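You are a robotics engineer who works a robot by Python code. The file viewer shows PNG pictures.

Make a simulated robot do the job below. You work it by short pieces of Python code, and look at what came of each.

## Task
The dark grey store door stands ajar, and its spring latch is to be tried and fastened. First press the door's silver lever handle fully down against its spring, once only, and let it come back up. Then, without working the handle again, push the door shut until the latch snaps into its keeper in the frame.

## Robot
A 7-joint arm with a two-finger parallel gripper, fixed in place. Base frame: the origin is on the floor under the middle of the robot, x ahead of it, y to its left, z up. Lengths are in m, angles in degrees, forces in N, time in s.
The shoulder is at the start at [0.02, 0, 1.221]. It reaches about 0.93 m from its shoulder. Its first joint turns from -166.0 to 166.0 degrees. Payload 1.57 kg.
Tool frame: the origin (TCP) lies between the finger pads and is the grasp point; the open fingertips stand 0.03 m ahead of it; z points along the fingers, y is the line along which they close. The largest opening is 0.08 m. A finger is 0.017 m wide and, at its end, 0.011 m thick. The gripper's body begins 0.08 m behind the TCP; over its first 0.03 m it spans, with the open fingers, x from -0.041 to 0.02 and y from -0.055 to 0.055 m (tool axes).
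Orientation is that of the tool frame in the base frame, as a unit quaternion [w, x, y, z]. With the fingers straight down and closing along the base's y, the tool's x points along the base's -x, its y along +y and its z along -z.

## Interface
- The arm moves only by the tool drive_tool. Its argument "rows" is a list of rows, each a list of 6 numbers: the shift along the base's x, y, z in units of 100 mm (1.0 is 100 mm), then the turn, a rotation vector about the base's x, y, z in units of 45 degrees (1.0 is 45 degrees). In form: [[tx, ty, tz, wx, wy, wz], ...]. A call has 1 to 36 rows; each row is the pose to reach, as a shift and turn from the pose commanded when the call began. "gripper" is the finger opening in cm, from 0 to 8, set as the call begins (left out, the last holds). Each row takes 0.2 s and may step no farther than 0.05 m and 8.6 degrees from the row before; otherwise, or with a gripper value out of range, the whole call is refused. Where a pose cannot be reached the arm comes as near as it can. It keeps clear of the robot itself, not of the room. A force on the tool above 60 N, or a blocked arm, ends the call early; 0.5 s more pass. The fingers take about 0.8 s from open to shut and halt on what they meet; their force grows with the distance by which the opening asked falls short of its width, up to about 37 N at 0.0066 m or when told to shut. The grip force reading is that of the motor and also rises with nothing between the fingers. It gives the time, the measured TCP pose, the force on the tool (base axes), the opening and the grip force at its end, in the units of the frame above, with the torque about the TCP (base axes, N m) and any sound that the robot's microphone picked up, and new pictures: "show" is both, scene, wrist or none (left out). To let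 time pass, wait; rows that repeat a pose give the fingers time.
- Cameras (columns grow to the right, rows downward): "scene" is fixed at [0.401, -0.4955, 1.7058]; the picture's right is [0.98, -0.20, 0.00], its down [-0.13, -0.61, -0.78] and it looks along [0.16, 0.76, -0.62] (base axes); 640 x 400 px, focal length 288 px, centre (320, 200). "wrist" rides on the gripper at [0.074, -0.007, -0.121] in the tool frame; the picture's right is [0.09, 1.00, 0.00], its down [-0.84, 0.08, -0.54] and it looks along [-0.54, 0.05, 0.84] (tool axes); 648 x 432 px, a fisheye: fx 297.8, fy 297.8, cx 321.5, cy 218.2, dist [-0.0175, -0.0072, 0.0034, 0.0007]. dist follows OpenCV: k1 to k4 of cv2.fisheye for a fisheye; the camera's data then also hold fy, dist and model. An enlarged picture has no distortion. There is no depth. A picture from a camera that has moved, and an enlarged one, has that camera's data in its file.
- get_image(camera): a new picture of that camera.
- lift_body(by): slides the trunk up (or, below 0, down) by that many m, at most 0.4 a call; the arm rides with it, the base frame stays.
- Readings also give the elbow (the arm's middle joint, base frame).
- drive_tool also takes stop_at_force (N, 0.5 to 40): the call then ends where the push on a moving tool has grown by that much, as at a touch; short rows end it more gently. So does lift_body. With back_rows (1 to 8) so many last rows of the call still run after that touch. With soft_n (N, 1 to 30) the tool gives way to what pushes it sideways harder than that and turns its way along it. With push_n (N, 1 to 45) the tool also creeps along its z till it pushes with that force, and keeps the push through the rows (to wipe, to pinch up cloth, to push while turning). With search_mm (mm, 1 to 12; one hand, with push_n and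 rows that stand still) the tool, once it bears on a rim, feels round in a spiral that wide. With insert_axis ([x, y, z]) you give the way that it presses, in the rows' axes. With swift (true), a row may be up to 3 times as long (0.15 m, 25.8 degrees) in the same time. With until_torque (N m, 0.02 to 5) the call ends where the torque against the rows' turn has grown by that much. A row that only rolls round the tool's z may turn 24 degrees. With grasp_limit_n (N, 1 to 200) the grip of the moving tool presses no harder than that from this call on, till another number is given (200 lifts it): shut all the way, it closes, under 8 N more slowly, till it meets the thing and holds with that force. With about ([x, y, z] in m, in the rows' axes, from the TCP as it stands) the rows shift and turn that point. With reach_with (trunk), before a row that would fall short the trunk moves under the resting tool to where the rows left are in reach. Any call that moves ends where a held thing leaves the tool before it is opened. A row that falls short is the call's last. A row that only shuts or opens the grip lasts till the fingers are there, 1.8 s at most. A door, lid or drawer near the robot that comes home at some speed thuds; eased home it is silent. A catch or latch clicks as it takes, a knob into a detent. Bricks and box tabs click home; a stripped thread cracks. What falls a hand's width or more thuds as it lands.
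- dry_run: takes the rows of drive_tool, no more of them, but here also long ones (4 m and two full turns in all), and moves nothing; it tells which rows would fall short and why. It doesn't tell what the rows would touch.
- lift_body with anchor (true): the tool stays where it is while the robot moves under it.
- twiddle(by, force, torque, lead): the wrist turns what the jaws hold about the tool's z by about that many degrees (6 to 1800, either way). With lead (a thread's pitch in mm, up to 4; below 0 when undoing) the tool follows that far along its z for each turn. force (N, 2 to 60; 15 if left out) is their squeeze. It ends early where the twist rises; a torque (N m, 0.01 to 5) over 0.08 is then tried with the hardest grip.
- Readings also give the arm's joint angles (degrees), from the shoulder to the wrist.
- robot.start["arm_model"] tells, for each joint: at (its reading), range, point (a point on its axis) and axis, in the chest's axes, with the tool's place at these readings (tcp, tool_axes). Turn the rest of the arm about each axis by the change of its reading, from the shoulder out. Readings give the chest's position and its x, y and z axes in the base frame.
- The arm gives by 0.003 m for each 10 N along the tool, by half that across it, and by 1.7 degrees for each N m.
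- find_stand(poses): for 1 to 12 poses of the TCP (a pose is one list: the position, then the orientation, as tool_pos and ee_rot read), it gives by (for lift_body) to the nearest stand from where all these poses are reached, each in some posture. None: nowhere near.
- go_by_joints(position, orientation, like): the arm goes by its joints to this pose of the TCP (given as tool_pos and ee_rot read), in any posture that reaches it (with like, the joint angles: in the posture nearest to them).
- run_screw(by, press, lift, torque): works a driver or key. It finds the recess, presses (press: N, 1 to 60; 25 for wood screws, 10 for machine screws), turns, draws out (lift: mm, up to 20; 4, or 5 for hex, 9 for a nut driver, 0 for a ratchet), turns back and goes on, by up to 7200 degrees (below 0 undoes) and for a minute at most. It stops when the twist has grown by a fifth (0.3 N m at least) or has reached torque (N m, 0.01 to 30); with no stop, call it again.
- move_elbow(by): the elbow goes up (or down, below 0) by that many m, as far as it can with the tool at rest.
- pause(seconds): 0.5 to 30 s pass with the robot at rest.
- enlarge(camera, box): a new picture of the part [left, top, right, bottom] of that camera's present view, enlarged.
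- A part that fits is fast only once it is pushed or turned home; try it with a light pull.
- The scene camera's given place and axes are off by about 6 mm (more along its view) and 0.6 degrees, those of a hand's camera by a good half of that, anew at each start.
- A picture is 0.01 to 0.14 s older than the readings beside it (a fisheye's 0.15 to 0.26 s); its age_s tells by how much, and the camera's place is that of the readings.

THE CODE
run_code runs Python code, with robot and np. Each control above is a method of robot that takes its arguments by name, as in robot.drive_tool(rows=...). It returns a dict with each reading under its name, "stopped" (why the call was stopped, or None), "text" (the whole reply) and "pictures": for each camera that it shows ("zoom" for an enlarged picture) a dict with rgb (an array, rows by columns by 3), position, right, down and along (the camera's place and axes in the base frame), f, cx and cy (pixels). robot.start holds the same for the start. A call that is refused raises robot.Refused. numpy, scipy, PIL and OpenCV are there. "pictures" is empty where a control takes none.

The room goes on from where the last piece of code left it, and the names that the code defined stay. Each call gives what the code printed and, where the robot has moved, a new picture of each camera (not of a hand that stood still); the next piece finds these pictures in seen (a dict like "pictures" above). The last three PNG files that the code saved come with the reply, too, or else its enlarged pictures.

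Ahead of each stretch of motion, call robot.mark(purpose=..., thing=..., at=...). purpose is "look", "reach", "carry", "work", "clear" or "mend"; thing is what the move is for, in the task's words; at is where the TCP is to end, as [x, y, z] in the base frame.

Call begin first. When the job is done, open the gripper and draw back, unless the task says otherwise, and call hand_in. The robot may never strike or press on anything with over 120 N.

Request:
begin()

```text
The code runs in /workdir/runs/start0.
t: 0.0
tool_pos: [0.2558, 0.2147, 1.4063]
ee_rot: [0.0, 0.0, 1.0, 0.0]
contact_force: [-0.3, 0.3, 0.4]
ft_torque: [-0.03, -0.02, 0.01]
width: 0.08
grasp_force: 0.0
joint angles: [-32.7, -8.7, 7.9, 95.9, 1.2, 92.7, 40.6]
elbow: [-0.0009, -0.0076, 1.5832]
trunk travel left (down, up): [-0.401, 0.079]
chest position: [0.0013, -0.0004, 1.2202]
chest axes: [[1.0, 0.0, 0.0], [0.0, 1.0, 0.0], [0.0, 0.0, 1.0]]
at 0 s; pictures: scene, wrist
```

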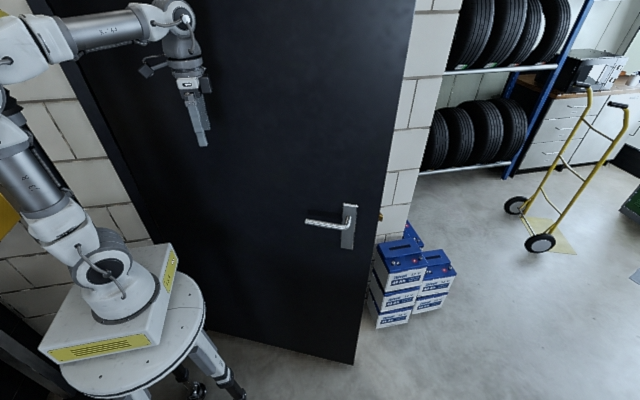

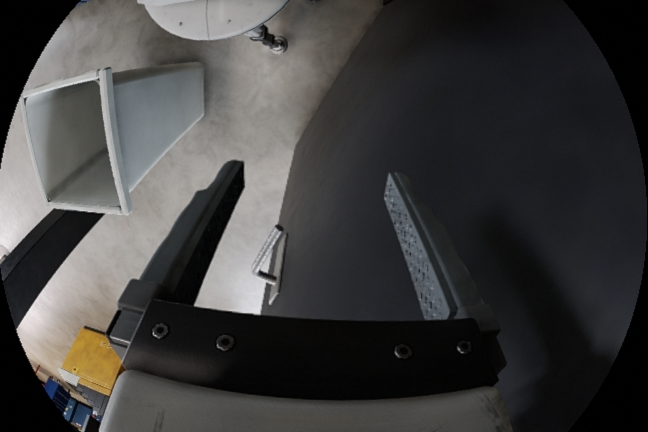

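```python
import json
from PIL import Image
s=robot.start
for k,v in s.items():
    if k!='pictures': print(k, v)
for c,p in s['pictures'].items():
    print(c,{k:v for k,v in p.items() if k!='rgb'})
z1=robot.enlarge(camera='scene',box=[290,185,400,265])
z2=robot.enlarge(camera='wrist',box=[225,210,325,320])
for z in (z1,z2):
    print(z['text']); print({k:v for k,v in z['pictures']['zoom'].items() if k!='rgb'}, z['pictures']['zoom']['rgb'].shape)
```

```text
stopped None
text t: 0.0
tool_pos: [0.2558, 0.2147, 1.4063]
ee_rot: [0.0, 0.0, 1.0, 0.0]
contact_force: [-0.3, 0.3, 0.4]
ft_torque: [-0.03, -0.02, 0.01]
width: 0.08
grasp_force: 0.0
joint angles: [-32.7, -8.7, 7.9, 95.9, 1.2, 92.7, 40.6]
elbow: [-0.0009, -0.0076, 1.5832]
trunk travel left (down, up): [-0.401, 0.079]
chest position: [0.0013, -0.0004, 1.2202]
chest axes: [[1.0, 0.0, 0.0], [0.0, 1.0, 0.0], [0.0, 0.0, 1.0]]
t 0.0
tool_pos [0.2558, 0.2147, 1.4063]
ee_rot [0.0, 0.0, 1.0, 0.0]
contact_force [-0.3, 0.3, 0.4]
ft_torque [-0.03, -0.02, 0.01]
width 0.08
grasp_force 0.0
joint angles [-32.7, -8.7, 7.9, 95.9, 1.2, 92.7, 40.6]
elbow [-0.0009, -0.0076, 1.5832]
trunk travel left (down, up) [-0.401, 0.079]
chest position [0.0013, -0.0004, 1.2202]
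chest axes [[1.0, 0.0, 0.0], [0.0, 1.0, 0.0], [0.0, 0.0, 1.0]]
arm_model {'at': [-32.75, -8.68, 7.88, 95.94, 1.19, 92.66, 40.58], 'range': [[-164.0, 164.0], [-84.0, 118.0], [-147.0, 147.0], [2.0, 147.0], [-164.0, 164.0], [-115.0, 115.0], [-172.0, 172.0]], 'point': [[0.02, 0.0, -0.14], [0.02, 0.0, 0.0], [0.0063, -0.0088, 0.1068], [-0.0001, -0.0073, 0.361], [0.0808, 0.0629, 0.4002], [0.2562, 0.2131, 0.4109], [0.2562, 0.2131, 0.3409]], 'axis': [[0.0, 0.0, -1.0], [-0.5409, 0.8411, 0.0], [-0.1269, -0.0816, 0.9885], [-0.6497, 0.7599, -0.0207], [0.7586, 0.6499, 0.0464], [-0.6506, 0.7594, 0.0], [0.0, 0.0, -1.0]], 'slides': [False, False, False, False, False, False, False], 'tcp': [0.2562, 0.2131, 0.1859], 'tool_axes': [[-1.0, 0.0, 0.0], [0.0, 1.0, 0.0], [0.0, 0.0, -1.0]]}
scene {'position': array([ 0.401 , -0.4955,  1.7058]), 'right': array([ 0.9791, -0.2035,  0.    ]), 'down': array([-0.1271, -0.6115, -0.781 ]), 'along': array([ 0.1589,  0.7646, -0.6245]), 'f': 287.9, 'cx': 320.0, 'cy': 200.0, 'age_s': 0.082}
wrist {'position': array([0.1836, 0.2072, 1.5279]), 'right': array([-0.0915,  0.9958, -0.002 ]), 'down': array([0.8363, 0.0779, 0.5427]), 'along': array([ 0.5406,  0.0481, -0.84  ]), 'f': 297.8, 'cx': 321.5, 'cy': 218.2, 'fy': 297.8, 'dist': array([-0.0175, -0.0072,  0.0034,  0.0007]), 'model': 'fisheye', 'age_s': 0.174}
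5.00 times; it has an f, cx and cy of its own
{'position': array([ 0.401 , -0.4955,  1.7058]), 'right': array([ 0.9791, -0.2035,  0.    ]), 'down': array([-0.1271, -0.6115, -0.781 ]), 'along': array([ 0.1589,  0.7646, -0.6245]), 'f': 1439.6, 'cx': 195.0, 'cy': 75.0, 'age_s': 0.082} (400, 640, 3)
5.44 times; it has an f, cx and cy of its own
{'position': array([0.1836, 0.2072, 1.5279]), 'right': array([-0.0915,  0.9958, -0.002 ]), 'down': array([0.8363, 0.0779, 0.5427]), 'along': array([ 0.5406,  0.0481, -0.84  ]), 'f': 1620.5, 'cx': 599.3, 'cy': 46.1, 'age_s': 0.174} (648, 648, 3)
at 0 s; pictures: 002_zoom.png, 003_zoom.png
```

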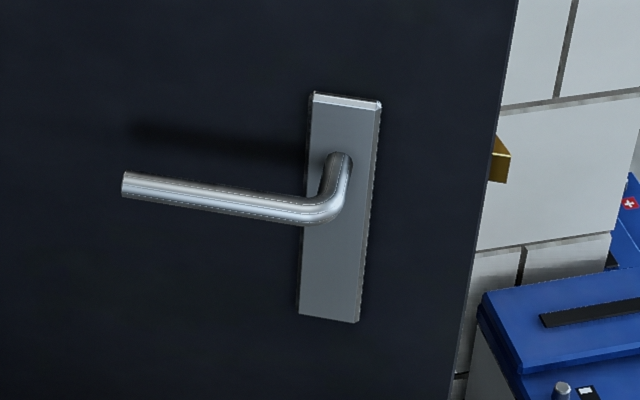

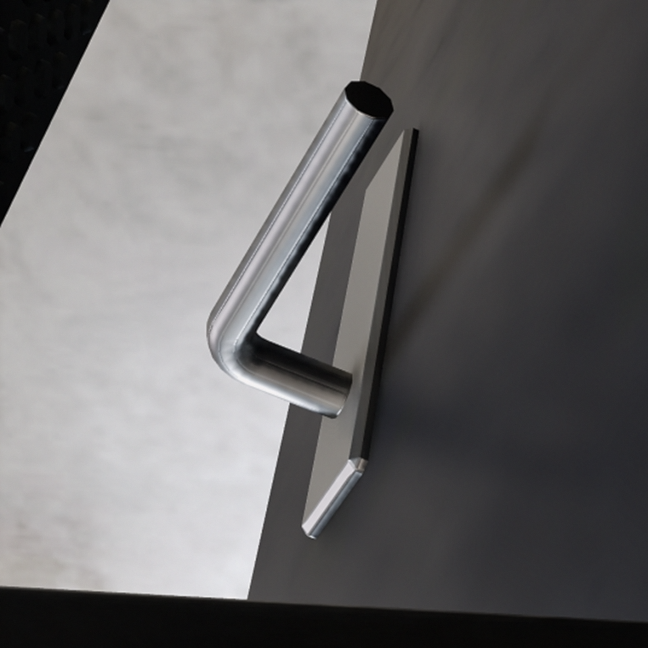

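```python
import cv2
from scipy.spatial.transform import Rotation as Rot
np.set_printoptions(precision=4,suppress=True)
def ray(p,u,v):
    if p.get('model')=='fisheye':
        K=np.array([[p['f'],0,p['cx']],[0,p['fy'],p['cy']],[0,0,1]])
        x,y=cv2.fisheye.undistortPoints(np.array([[[u,v]]],float),K,np.array(p['dist']))[0,0]
    else:
        x=(u-p['cx'])/p['f'];y=(v-p['cy'])/p['f']
    d=p['right']*x+p['down']*y+p['along']
    return np.array(p['position']),d/np.linalg.norm(d)
def proj(p,X):
    d=np.array(X)-p['position']; c=np.array([d@p['right'],d@p['down'],d@p['along']])
    if p.get('model')=='fisheye':
        r=np.hypot(c[0],c[1]);th=np.arctan2(r,c[2]);k=p['dist']
        td=th*(1+k[0]*th**2+k[1]*th**4+k[2]*th**6+k[3]*th**8)
        return np.array([p['cx']+p['f']*td*c[0]/r,p['cy']+p['fy']*td*c[1]/r])
    return np.array([p['cx']+p['f']*c[0]/c[2],p['cy']+p['f']*c[1]/c[2]])
def tri(*rs):
    A=np.zeros((3,3));b=np.zeros(3)
    for o,d in rs:
        M=np.eye(3)-np.outer(d,d);A+=M;b+=M@o
    X=np.linalg.solve(A,b)
    return X,[np.linalg.norm(np.cross(X-o,d)) for o,d in rs]
def onz(r,z):
    o,d=r;return o+d*(z-o[2])/d[2]
S=z1['pictures']['zoom'];W=z2['pictures']['zoom']
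S0=s['pictures']['scene'];W0=s['pictures']['wrist']
for n,a,b in [('tip',(124,184),(369,100)),('bend',(327,211),(228,350)),('root',(339,163),(341,394)),('plateTL',(312,99),(352,460)),('plateTR',(379,109),(303,527)),('plateBL',(299,314),(404,130)),('plateBR',(357,322),(366,188))]:
    print(n,tri(ray(S,*a),ray(W,*b)))
print(onz(ray(S0,353,364),0.01),onz(ray(S0,210,331),0.01))
print(onz(ray(W0,296,146),0.01),onz(ray(W0,383,5),0.01))
z3=robot.enlarge(camera='scene',box=[0,0,240,260])
z4=robot.enlarge(camera='scene',box=[300,0,520,380])
z5=robot.enlarge(camera='wrist',box=[260,0,460,170])
```

```text
tip (array([0.4919, 0.1589, 1.0918]), [np.float64(0.0002531652470132454), np.float64(0.0002531652470129716)])
bend (array([0.6088, 0.1094, 1.0916]), [np.float64(0.0003394609365906977), np.float64(0.0003394609365908286)])
root (array([0.6284, 0.1506, 1.0908]), [np.float64(0.0005317577050075767), np.float64(0.0005317577050076868)])
plateTL (array([0.611 , 0.1607, 1.1384]), [np.float64(0.0004416705686038385), np.float64(0.00044167056860394184)])
plateTR (array([0.6486, 0.1436, 1.1374]), [np.float64(0.0009613545526430347), np.float64(0.0009613545526429401)])
plateBL (array([0.6112, 0.1585, 0.9449]), [np.float64(0.00022239397948468377), np.float64(0.0002223939794846992)])
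plateBR (array([0.6477, 0.1425, 0.9441]), [np.float64(0.0017226146245326208), np.float64(0.0017226146245326668)])
[0.7161 0.1276 0.01  ] [-0.0715  0.4808  0.01  ]
[0.7148 0.116  0.01  ] [-0.0875  0.4776  0.01  ]
at 0 s; pictures: 004_zoom.png, 005_zoom.png, 006_zoom.png
```

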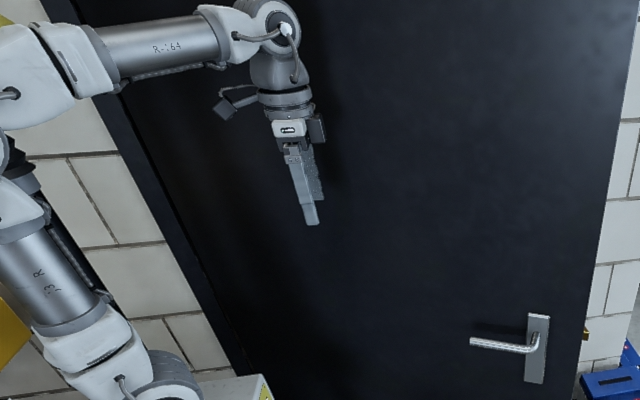

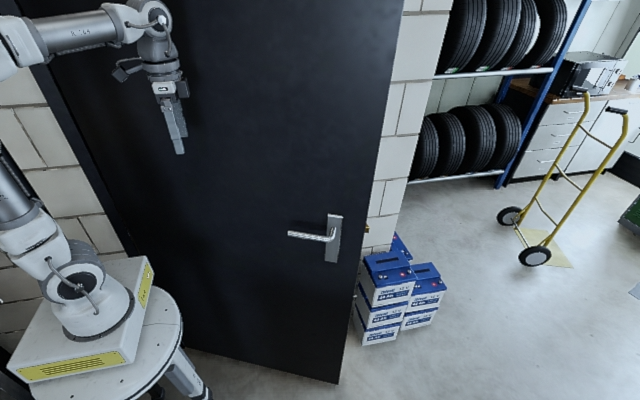

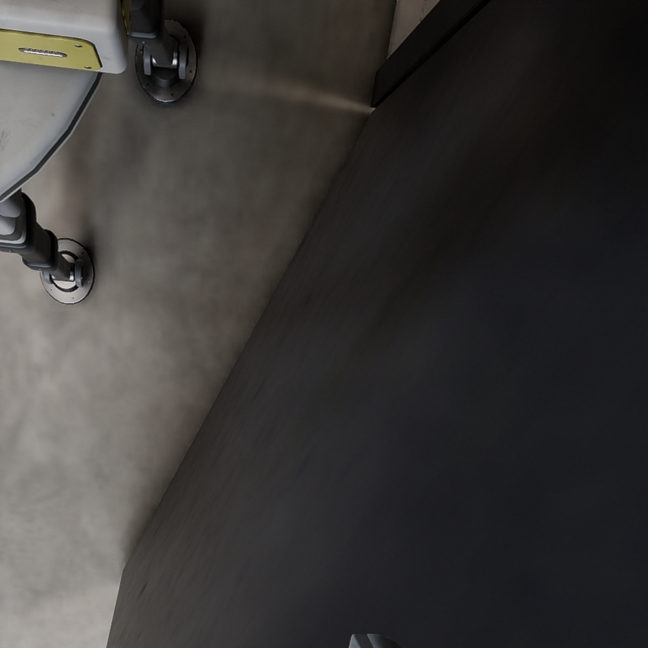

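```python
W5=z5['pictures']['zoom'];S4=z4['pictures']['zoom'];S3=z3['pictures']['zoom']
print('hinge',onz(ray(W5,373,109),0.005),'edge',onz(ray(W5,123,572),0.01),'frame',onz(ray(W5,375,72),0.0), onz(ray(W5,387,58),0),onz(ray(W5,397,0),0))
print('edge scene',onz(ray(S4,338,384),0.01))
z6=robot.enlarge(camera='scene',box=[350,180,470,340])
z7=robot.enlarge(camera='scene',box=[370,0,480,180])
im=S3['rgb'].astype(float); 
Image.fromarray((255*(im/255)**0.5).astype(np.uint8)).resize((1280,800)).save('a.png')
Image.fromarray(z6['pictures']['zoom']['rgb']).resize((1280,800)).save('b.png')
Image.fromarray(z7['pictures']['zoom']['rgb']).resize((1280,800)).save('c.png')
```

```text
hinge [-0.0853  0.4828  0.005 ] edge [0.7204 0.1135 0.01  ] frame [-0.13    0.4765  0.    ] [-0.1478  0.4915  0.    ] [-0.2128  0.4908  0.    ]
edge scene [0.7152 0.1236 0.01  ]
at 0 s; pictures: a.png, b.png, c.png
```

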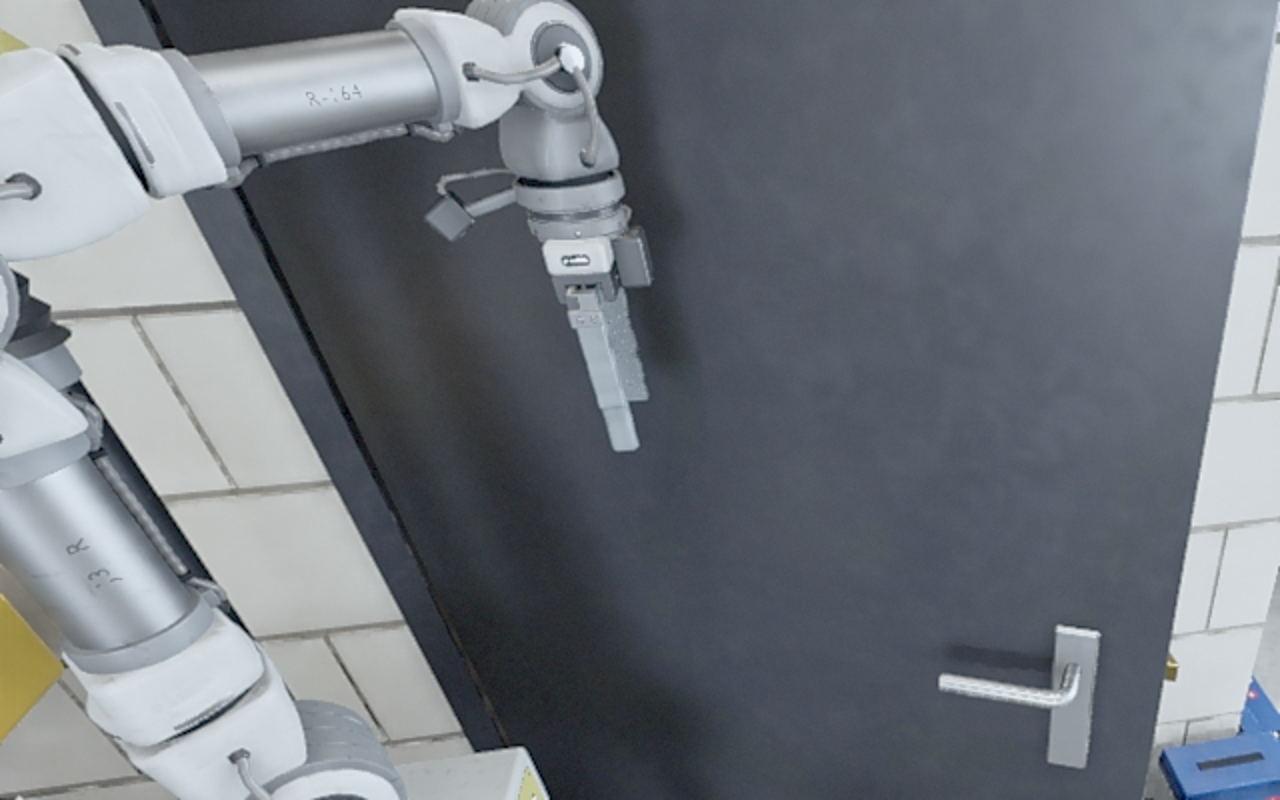

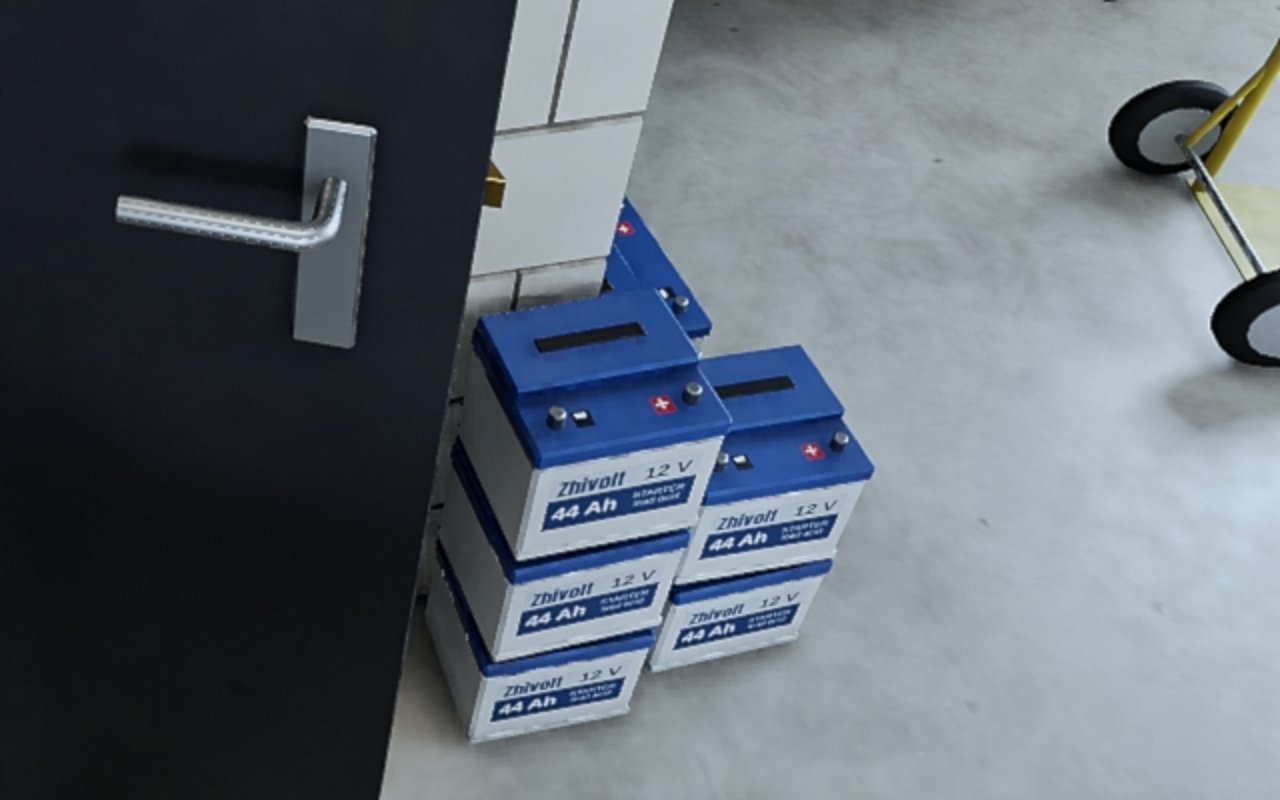

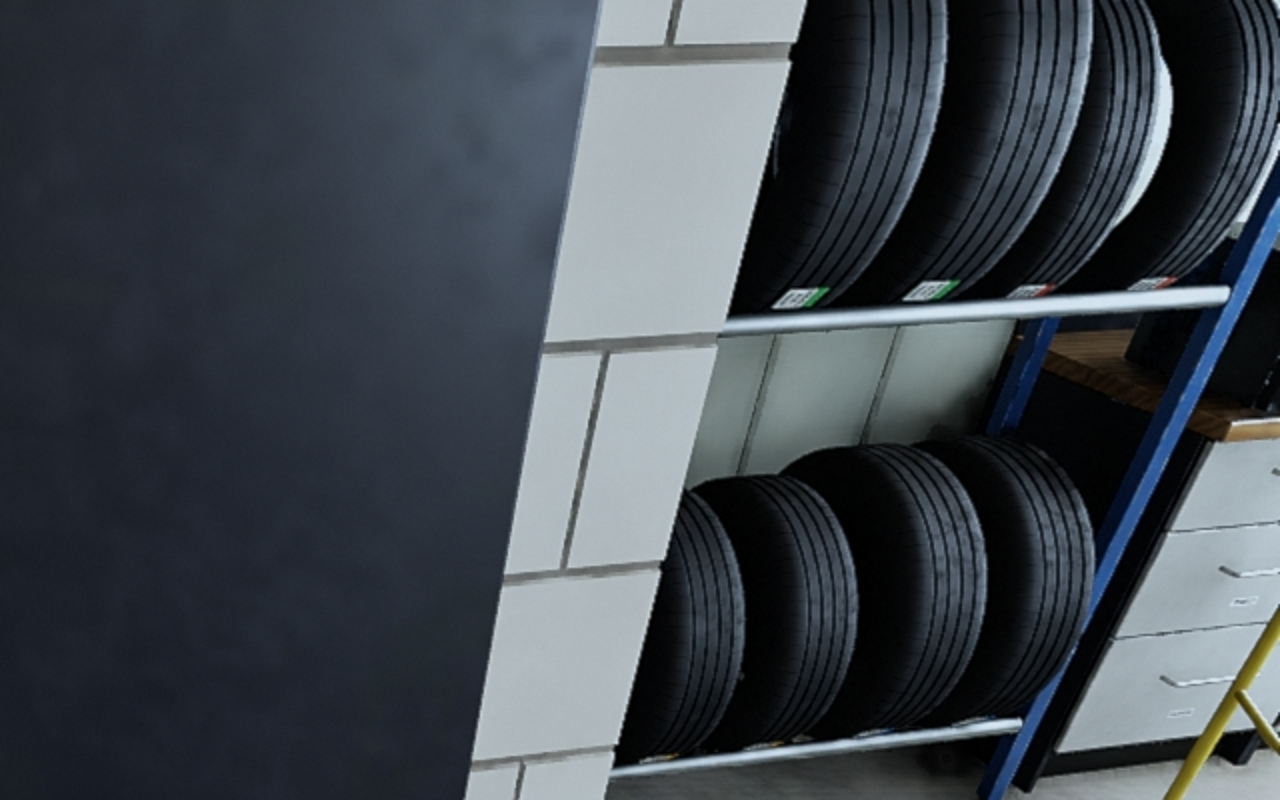

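```python
S7=z7['pictures']['zoom']
for p,a,b in [(S3,(60/2,316/2),(236/2,304/2)),(S3,(165/2,497/2),(330/2,483/2)),(S7,(543/2,349/2),(718/2,339/2)),(S7,(503/2,580/2),(660/2,566/2))]:
    A=onz(ray(p,*a),1.0);B=onz(ray(p,*b),1.0);print('wall dir',np.degrees(np.arctan2(*(B-A)[[1,0]])))
up=np.array([0,0,1.])
ang=np.radians(-24.2)
d=np.array([np.cos(ang),np.sin(ang),0]);n=np.array([-np.sin(ang),np.cos(ang),0])
P=np.array([0.609,0.108,1.091])
def q2R(q): return Rot.from_quat([q[1],q[2],q[3],q[0]])
def R2q(R): q=R.as_quat();return [q[3],q[0],q[1],q[2]]
Rp=Rot.from_matrix(np.column_stack([-d,up,n]))
cmd_p=np.array(s['tool_pos']);cmd_R=q2R(s['ee_rot'])
def mkrows(poses):
    return [list((p-cmd_p)/0.1)+list(np.degrees((R*cmd_R.inv()).as_rotvec())/45) for p,R in poses]
def steps(poses):
    pp=[(cmd_p,cmd_R)]+poses
    return max(np.linalg.norm(b[0]-a[0]) for a,b in zip(pp,pp[1:])),max(np.degrees((b[1]*a[1].inv()).magnitude()) for a,b in zip(pp,pp[1:]))
pre=P-d*0.105-n*0.025+up*0.06
N=20
rv=(Rp*cmd_R.inv()).as_rotvec()
c1=cmd_p+(pre-cmd_p)*0.35-n*0.03; c2=pre+up*0.09-n*0.05-d*0.03
poses=[]
for i in range(1,N+1):
    t=i/N;u=t*t*(3-2*t)
    p=(1-u)**3*cmd_p+3*u*(1-u)**2*c1+3*u*u*(1-u)*c2+u**3*pre
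    poses.append((p,Rot.from_rotvec(rv*u)*cmd_R))
print(pre,steps(poses))
H=np.array([-0.085,0.483,0])
print([round((p-H)@n,3) for p,_ in poses])
print(robot.dry_run(rows=mkrows(poses))['text'])
low=P-d*0.08-up*0.06
fin=np.array([0.59,0.46,1.16]);Rf=Rot.from_rotvec(-ang*up)*Rp
r=robot.dry_run(rows=mkrows(poses+[(low,Rp),(pre,Rp),(fin,Rf)]));print(r)
```

```text
wall dir 0.8584076497607709
wall dir -1.265144465041453
wall dir -1.2291004868312823
wall dir -0.6290329310137496
[0.503  0.1282 1.151 ] (np.float64(0.029489609410606656), np.float64(6.915749207680736))
[np.float64(-0.105), np.float64(-0.107), np.float64(-0.109), np.float64(-0.111), np.float64(-0.114), np.float64(-0.117), np.float64(-0.119), np.float64(-0.12), np.float64(-0.121), np.float64(-0.121), np.float64(-0.119), np.float64(-0.116), np.float64(-0.112), np.float64(-0.108), np.float64(-0.102), np.float64(-0.096), np.float64(-0.091), np.float64(-0.087), np.float64(-0.084), np.float64(-0.083)]
every row is in reach
{'stopped': None, 'text': 'every row is in reach', 'every row is in reach': '', 'pictures': {}}
at 0 s; pictures: scene, wrist
```

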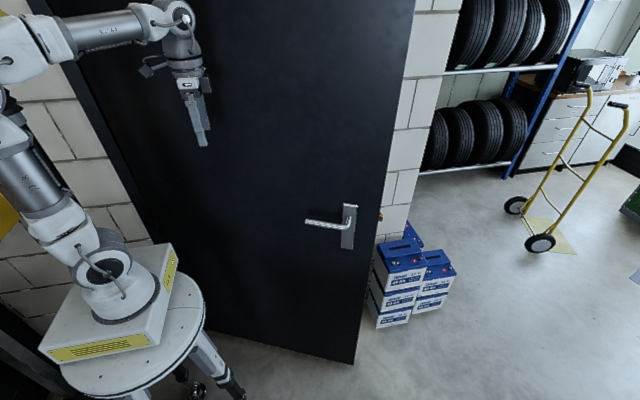

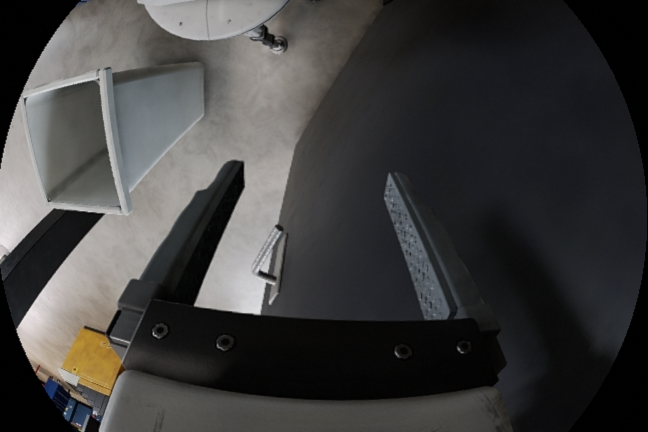

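```python
robot.mark(purpose='reach',thing="door's silver lever handle",at=list(map(float,pre)))
r=robot.drive_tool(rows=mkrows(poses),gripper=0)
print(r['text'])
cmd_p,cmd_R=poses[-1]
za=robot.enlarge(camera='scene',box=[280,175,400,265])
zb=robot.enlarge(camera='wrist',box=[120,110,380,330])
```

```text
t: 4.5
tool_pos: [0.5033, 0.1281, 1.1516]
ee_rot: [0.147, 0.147, 0.692, 0.692]
contact_force: [0.6, -0.6, -0.2]
ft_torque: [0.01, -0.01, 0.02]
width: 0.0
grasp_force: 28.5
joint angles: [-4.6, 43.6, -18.5, 121.0, 108.2, 97.4, -70.2]
elbow: [0.2923, 0.012, 1.4607]
joints allow a turn about the tool's z of: [240.0, -110.0]
trunk travel left (down, up): [-0.401, 0.079]
chest position: [0.0014, -0.0004, 1.2198]
chest axes: [[1.0, 0.0, -0.0001], [0.0, 1.0, 0.0], [0.0001, 0.0, 1.0]]
at 5 s; pictures: scene, wrist, 013_zoom.png, 014_zoom.png
```

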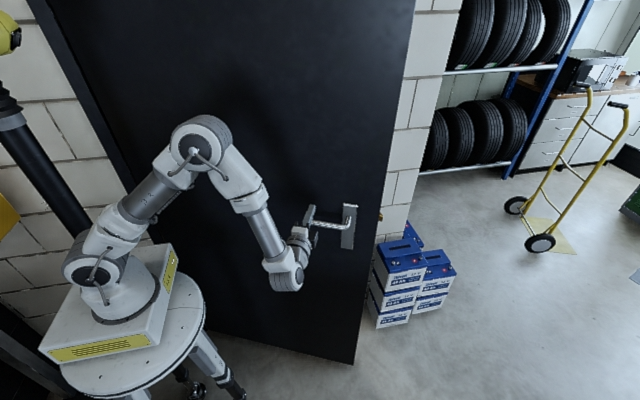

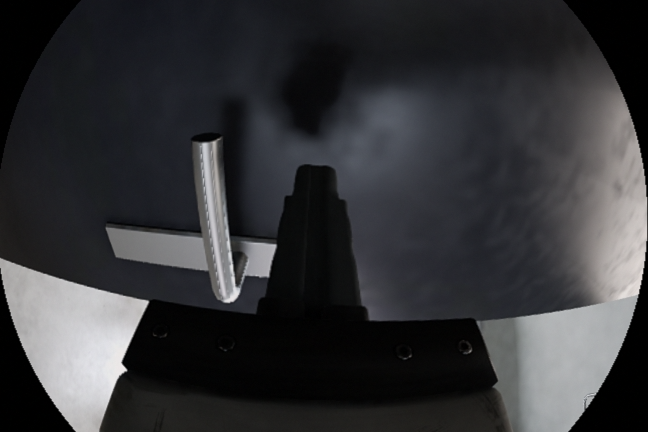

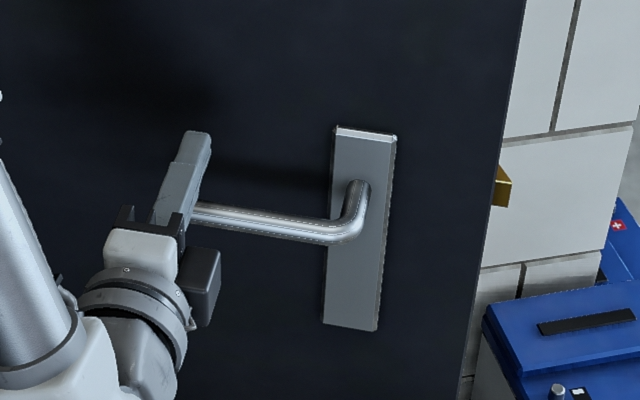

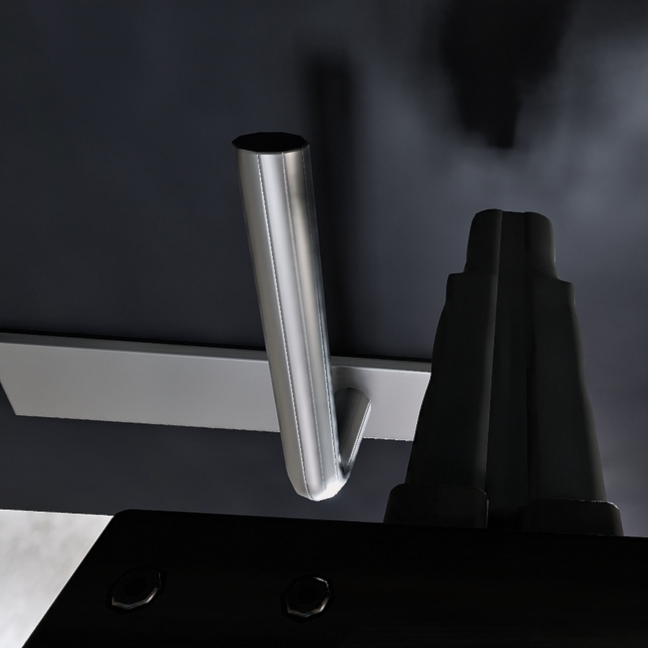

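```python
Wb=zb['pictures']['zoom'];Sa=za['pictures']['zoom']
tip,e=tri(ray(S,124,184),ray(W,369,100),ray(Wb,271,142));print(tip,e)
print(tri(ray(W,369,100),ray(Wb,271,142)))
print('tip in lever frame',(tip-P)@d,(tip-P)@n,(tip-P)@up)
dist=(tip-Wb['position'])@Wb['along'];print('dia',77/Wb['f']*dist)
for rr in (0,0.02,0.06,0.1,0.127): print(rr,proj(Wb,P-d*rr),proj(Sa,P-d*rr))
tp=np.array(r['tool_pos']);TR=q2R(r['ee_rot'])
def onplane(rr,p0,nn):
    o,dd=rr;return o+dd*((p0-o)@nn)/(dd@nn)
for px in [(474,213),(465,272),(449,275),(438,330),(420,410),(550,216)]:
    X=onplane(ray(Wb,*px),tp-d*0.0085,d);print(px,TR.inv().apply(X-tp))
```

```text
[0.4915 0.1597 1.0908] [np.float64(0.0003189459866877859), np.float64(0.0013142138698619171), np.float64(0.0015627306081450524)]
(array([0.4911, 0.1595, 1.091 ]), [np.float64(0.0014229972593722024), np.float64(0.0014229972593722607)])
tip in lever frame -0.12833211240457332 -0.0010292131419058208 -0.00017442878069307
dia 0.018585633495859098
0 [322.5915 502.3974] [348.8688 234.4647]
0.02 [317.4886 462.8391] [320.0768 230.0825]
0.06 [305.4752 369.7102] [263.1479 221.4179]
0.1 [290.245  251.6452] [207.0762 212.8838]
0.127 [277.4303 152.3045] [169.7026 207.1955]
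(474, 213) [ 0.0084 -0.0123  0.0308]
(465, 272) [ 0.0085 -0.0121 -0.0025]
(449, 275) [ 0.0085 -0.0154 -0.0044]
(438, 330) [ 0.0086 -0.0153 -0.0261]
(420, 410) [ 0.0087 -0.0155 -0.0486]
(550, 216) [0.0084 0.0083 0.0333]
at 5 s; pictures: none, as the robot has not moved
```

```python
def lev(th,rr=0.0965):
    t=np.radians(th)
    return P-n*0.012+rr*(-d*np.cos(t)-up*np.sin(t))+0.0095*(-d*np.sin(t)+up*np.cos(t))-d*0.0085+up*0.011
a=lev(0)+up*0.003
poses=[]
for i in range(1,6):
    u=i/5
    poses.append(((1-u)**2*cmd_p+2*u*(1-u)*(a+up*0.018)+u*u*a,Rp))
robot.mark(purpose='reach',thing="door's silver lever handle",at=list(map(float,a)))
r=robot.drive_tool(rows=mkrows(poses));print(r['tool_pos'],r['contact_force'],r['stopped'])
cmd_p,cmd_R=poses[-1]
poses=[(lev(t),Rp) for t in np.arange(0,22.6,2.5)]
robot.mark(purpose='work',thing="door's silver lever handle",at=list(map(float,poses[-1][0])))
r=robot.drive_tool(rows=mkrows(poses),stop_at_force=30);print(r['text'],poses[-1][0])
if not r['stopped']: cmd_p,cmd_R=poses[-1]
za=robot.enlarge(camera='scene',box=[290,190,400,265])
```

```text
[0.5095, 0.1387, 1.1162] [0.3, 0.5, 0.4] None
t: 8.3
tool_pos: [0.5118, 0.1381, 1.0763]
ee_rot: [0.147, 0.145, 0.689, 0.695]
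contact_force: [-3.6, 2.1, 5.9]
ft_torque: [0.09, -0.08, 0.08]
width: 0.0
grasp_force: 29.0
joint angles: [-4.2, 56.0, -15.8, 115.4, 111.3, 99.5, -76.6]
elbow: [0.3361, 0.014, 1.3945]
joints allow a turn about the tool's z of: [250.0, -100.0]
trunk travel left (down, up): [-0.401, 0.079]
chest position: [-0.0008, -0.0004, 1.222]
chest axes: [[1.0, 0.0, 0.0006], [0.0, 1.0, -0.0001], [-0.0006, 0.0001, 1.0]] [0.5117 0.1386 1.0738]
at 8 s; pictures: scene, wrist, 018_zoom.png
```

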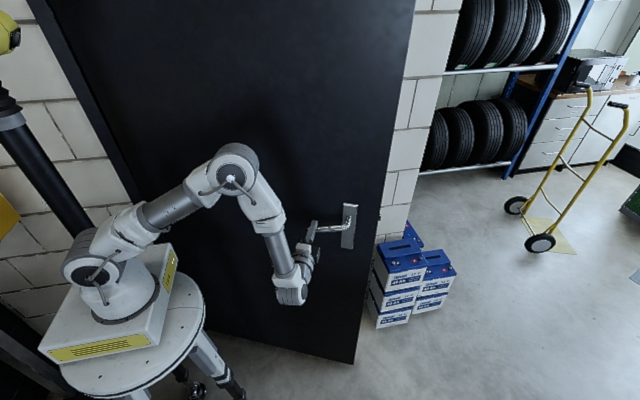

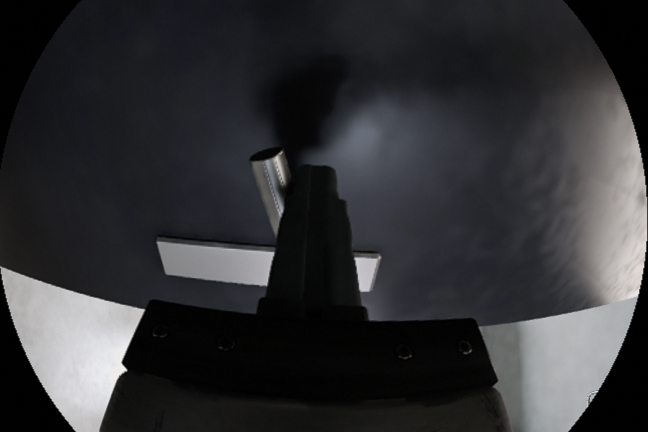

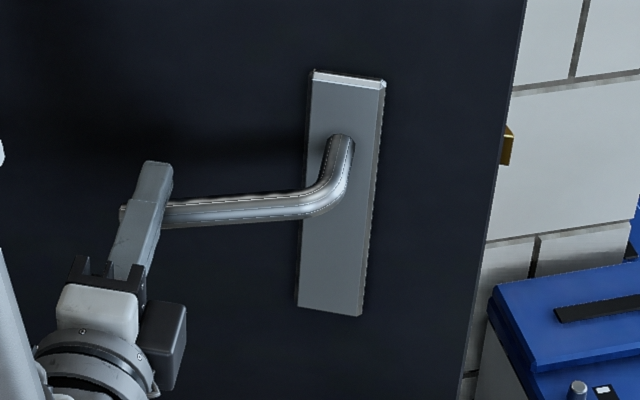

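```python
ths=np.arange(23.75,58,1.25)
poses=[(lev(t),Rp) for t in ths]
robot.mark(purpose='work',thing="door's silver lever handle",at=list(map(float,lev(45))))
r=robot.drive_tool(rows=mkrows(poses),stop_at_force=11);print(r['text'])
tt=np.arange(0,70,0.1);print('theta',tt[np.argmin([np.linalg.norm(lev(t)-r['tool_pos']) for t in tt])])
za=robot.enlarge(camera='scene',box=[290,190,400,265])
zb=robot.enlarge(camera='wrist',box=[170,110,430,330])
```

```text
t: 13.3
tool_pos: [0.5255, 0.135, 1.0437]
ee_rot: [0.143, 0.141, 0.688, 0.698]
contact_force: [-5.6, 4.3, 7.7]
ft_torque: [0.11, -0.05, 0.11]
width: 0.0
grasp_force: 28.9
joint angles: [-2.5, 61.9, -14.4, 109.4, 111.1, 99.6, -76.7]
elbow: [0.3534, 0.008, 1.3632]
joints allow a turn about the tool's z of: [250.0, -100.0]
trunk travel left (down, up): [-0.401, 0.079]
chest position: [-0.001, -0.0003, 1.222]
chest axes: [[1.0, 0.0, 0.0009], [0.0, 1.0, -0.0002], [-0.0009, 0.0002, 1.0]]
heard: thud
stopped in row 23: the force on the tool changed by as much as was asked; the commanded pose now lies on the row's line, as far along as the tool got
theta 42.1
at 13 s; pictures: scene, wrist, 021_zoom.png, 022_zoom.png
```

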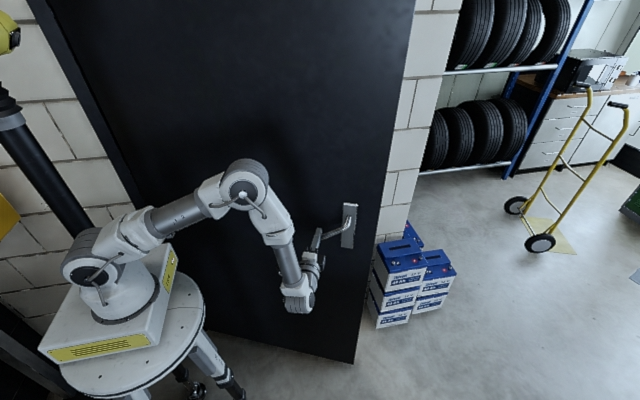

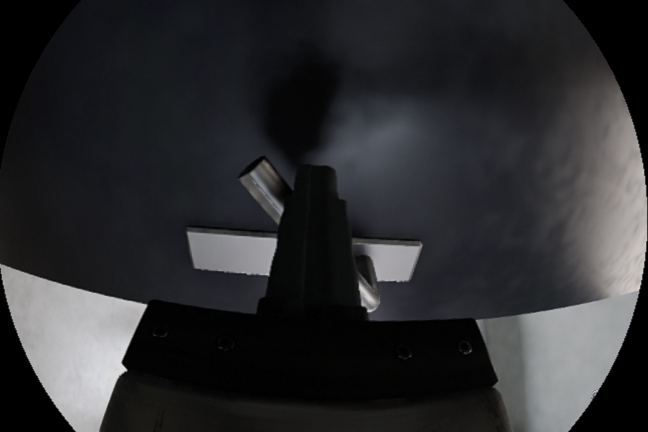

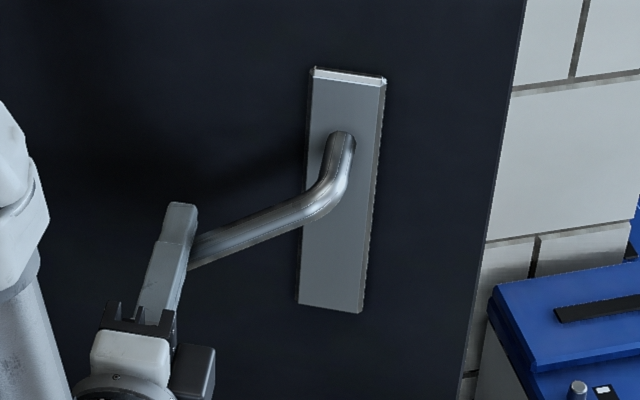

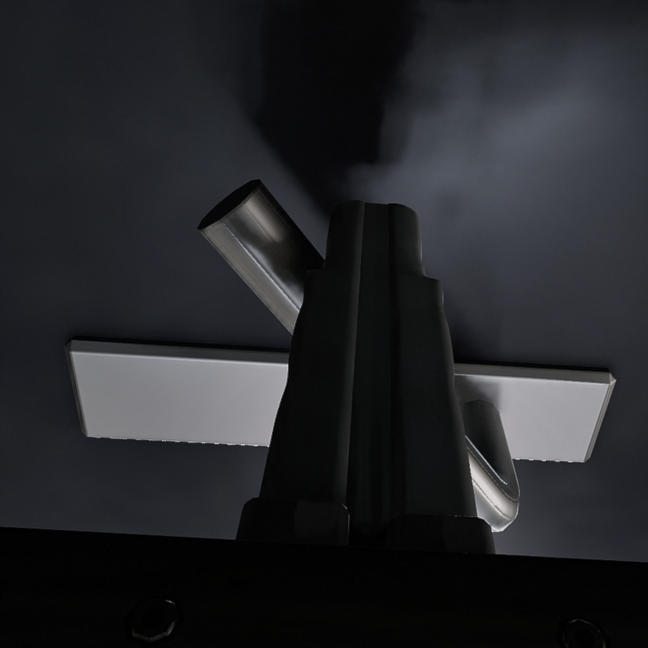

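```python
Wb=zb['pictures']['zoom']
o,dd=ray(Wb,230,205)
best=min(((np.linalg.norm(np.cross(P+n*k+0.1283*(-d*np.cos(np.radians(t))-up*np.sin(np.radians(t)))-o,dd)),t,k) for t in np.arange(25,55,0.25) for k in np.arange(-0.015,0.015,0.0005)))
print(best)
print(np.array(r['tool_pos'])-lev(42.1),(np.array(r['tool_pos'])-lev(42.1))@n)
A=cv2.GaussianBlur(S0['rgb'],(3,3),0).astype(int);B=cv2.GaussianBlur(seen['scene']['rgb'],(3,3),0).astype(int)
Image.fromarray(np.clip(np.abs(A-B)*4,0,255).astype(np.uint8)).save('diff.png')
```

```text
(np.float64(0.0007908173419164337), np.float64(41.0), np.float64(0.014500000000000027))
[ 0.0003  0.0025 -0.0007] 0.00239866981088009
at 13 s; pictures: diff.png
```

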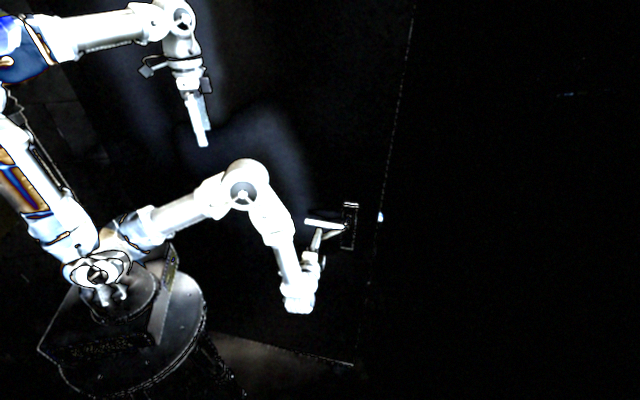

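```python
cmd_p=np.array(r['tool_pos'])-np.array(r['contact_force'])*0.00015
ths=[40,37,33,29,25,21,17,13,9,5.5,2.5,0]
poses=[(lev(t)+n*0.002,Rp) for t in ths]
top=lev(0)+n*0.002
for h,k in [(0.006,0),(0.018,0),(0.034,0.002),(0.047,0.007),(0.053,0.014)]:
    poses.append((top+up*h+n*k,Rp))
robot.mark(purpose='clear',thing="door's silver lever handle",at=list(map(float,poses[-1][0])))
r=robot.drive_tool(rows=mkrows(poses));print(r['text'],poses[-1][0])
cmd_p,cmd_R=poses[-1]
za=robot.enlarge(camera='scene',box=[290,185,400,265])
zb=robot.enlarge(camera='wrist',box=[80,110,380,330])
```

```text
t: 17.1
tool_pos: [0.5166, 0.1504, 1.1643]
ee_rot: [0.149, 0.148, 0.692, 0.69]
contact_force: [0.3, 0.2, 0.0]
ft_torque: [0.05, -0.08, 0.02]
width: 0.0
grasp_force: 29.4
joint angles: [-6.3, 42.1, -16.6, 119.4, 110.7, 93.7, -68.1]
elbow: [0.286, 0.0195, 1.4626]
joints allow a turn about the tool's z of: [240.0, -110.0]
trunk travel left (down, up): [-0.401, 0.079]
chest position: [0.0, 0.0003, 1.2215]
chest axes: [[1.0, 0.0, 0.0], [0.0, 1.0, 0.0], [0.0, 0.0, 1.0]] [0.5149 0.1547 1.1645]
at 17 s; pictures: scene, wrist, 025_zoom.png, 026_zoom.png
```

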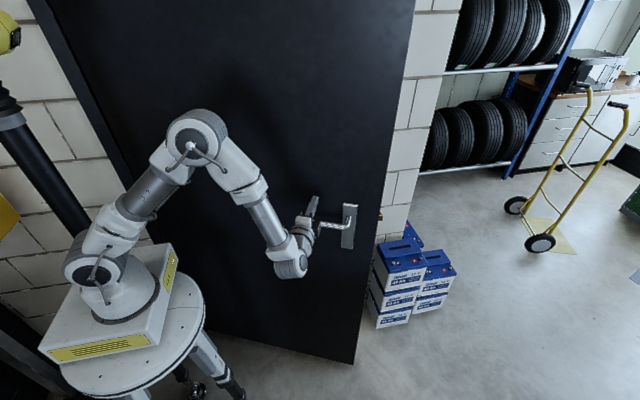

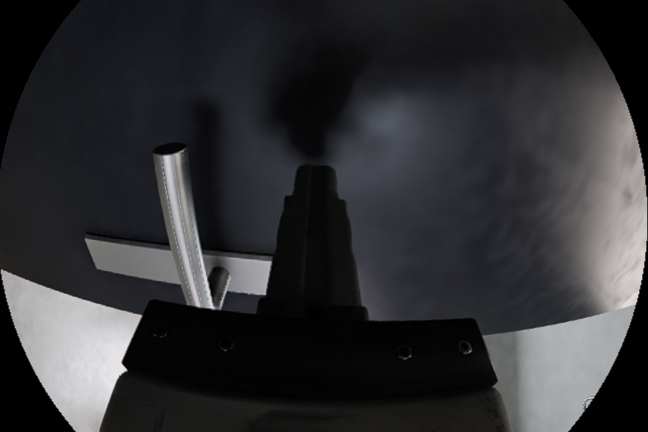

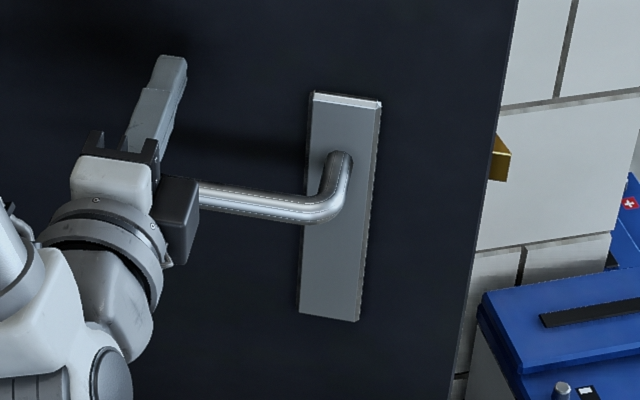

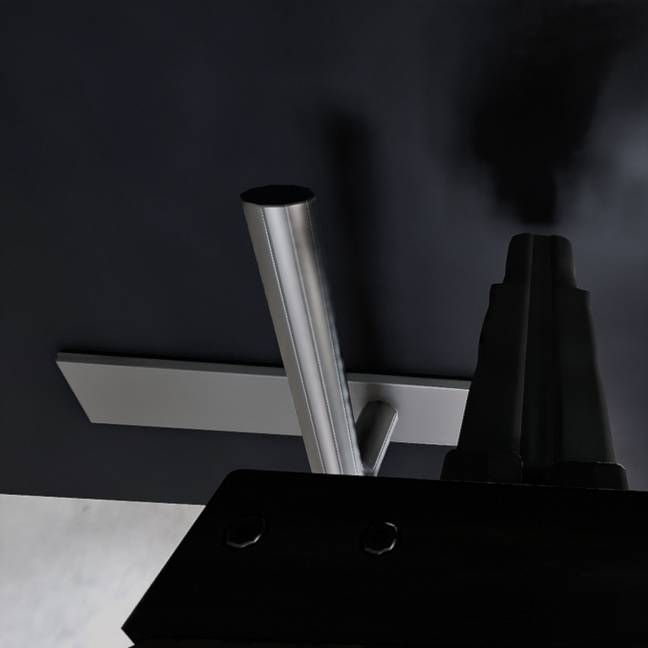

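```python
cmd_p=np.array(r['tool_pos']);p0=cmd_p.copy()
def door(ph):
    Rz=Rot.from_rotvec(np.radians(ph)*up)
    return H+Rz.apply(p0-H),Rz*Rp
st=np.array([0.4,0.5,0.5,0.5,0.5,0.55,0.65,0.8,0.9]+[1.0]*13+[0.9,0.8,0.7,0.55,0.45,0.3])
phs=np.cumsum(st);print(len(phs),phs[-1])
poses=[door(p) for p in phs]
dr=robot.dry_run(rows=mkrows(poses+[door(25),door(28)]))['text'];print(dr)
if dr.startswith('every'):
    robot.mark(purpose='work',thing="dark grey store door",at=list(map(float,door(26.4)[0])))
    r=robot.drive_tool(rows=mkrows(poses));print(r['text'],poses[-1][0])
    cmd_p,cmd_R=poses[-1]
    za=robot.enlarge(camera='scene',box=[280,110,420,210])
```

```text
28 22.0
every row is in reach
t: 23.1
tool_pos: [0.5959, 0.4006, 1.1629]
ee_rot: [0.016, 0.015, 0.708, 0.706]
contact_force: [0.1, -0.6, 0.9]
ft_torque: [0.0, -0.04, 0.02]
width: 0.0
grasp_force: 29.1
joint angles: [-21.3, 59.2, -6.7, 75.4, 108.4, 79.5, -45.2]
elbow: [0.325, 0.1145, 1.3748]
joints allow a turn about the tool's z of: [220.0, -130.0]
trunk travel left (down, up): [-0.401, 0.079]
chest position: [0.0, 0.0003, 1.221]
chest axes: [[1.0, 0.0, 0.0], [0.0, 1.0, 0.0], [0.0, 0.0, 1.0]] [0.5974 0.4    1.1643]
at 23 s; pictures: scene, wrist, 030_zoom.png
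```

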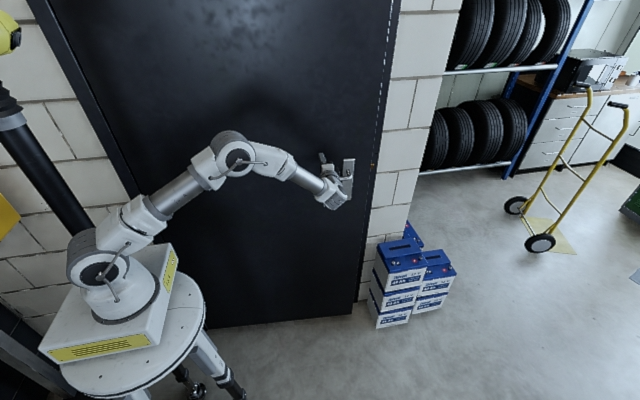

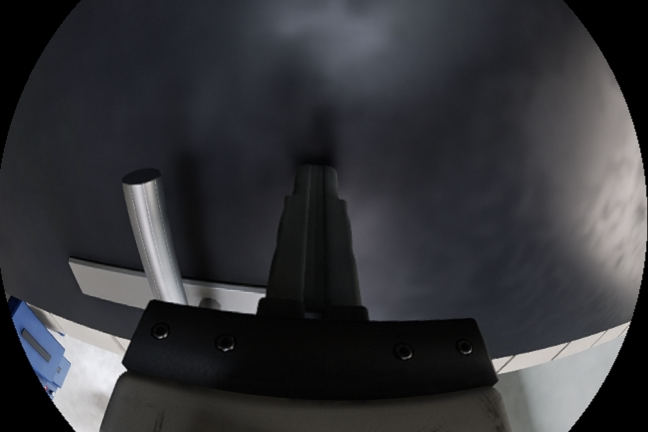

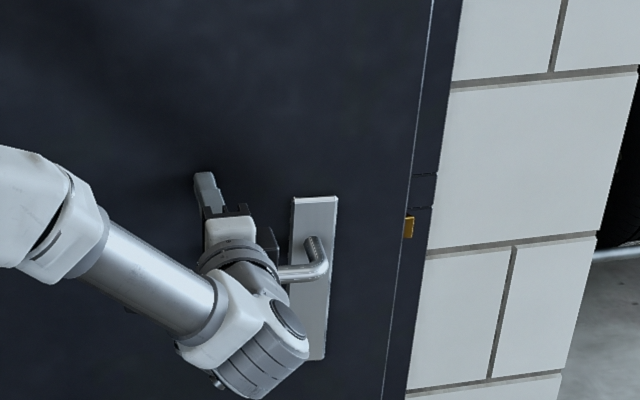

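```python
phs=22+np.cumsum([0.35]*6+[0.25]*3+[0.17]*20);print(phs[-1])
poses=[door(p) for p in phs]
robot.mark(purpose='work',thing="dark grey store door",at=list(map(float,door(26.4)[0])))
r=robot.drive_tool(rows=mkrows(poses),stop_at_force=25);print(r['text'])
pp=np.arange(20,30,0.02);print('phi',pp[np.argmin([np.linalg.norm(door(t)[0]-r['tool_pos']) for t in pp])])
za=robot.enlarge(camera='scene',box=[315,120,420,190])
zc=robot.enlarge(camera='scene',box=[290,260,400,330])
```

```text
28.25
t: 29.6
tool_pos: [0.6034, 0.4617, 1.1627]
ee_rot: [-0.023, -0.026, 0.707, 0.707]
contact_force: [-1.6, -5.3, 1.0]
ft_torque: [0.03, 0.02, 0.03]
width: 0.0
grasp_force: 28.5
joint angles: [-24.6, 67.4, -6.4, 57.6, 105.3, 78.4, -35.6]
elbow: [0.334, 0.1394, 1.3256]
joints allow a turn about the tool's z of: [200.0, -140.0]
trunk travel left (down, up): [-0.401, 0.079]
chest position: [-0.0002, -0.0002, 1.2214]
chest axes: [[1.0, 0.0, 0.0002], [0.0, 1.0, 0.0005], [-0.0002, -0.0005, 1.0]]
heard: click
stopped in row 29: the force on the tool changed by as much as was asked; the commanded pose now lies on the row's line, as far along as the tool got
phi 27.159999999999847
at 30 s; pictures: scene, wrist, 033_zoom.png, 034_zoom.png
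```

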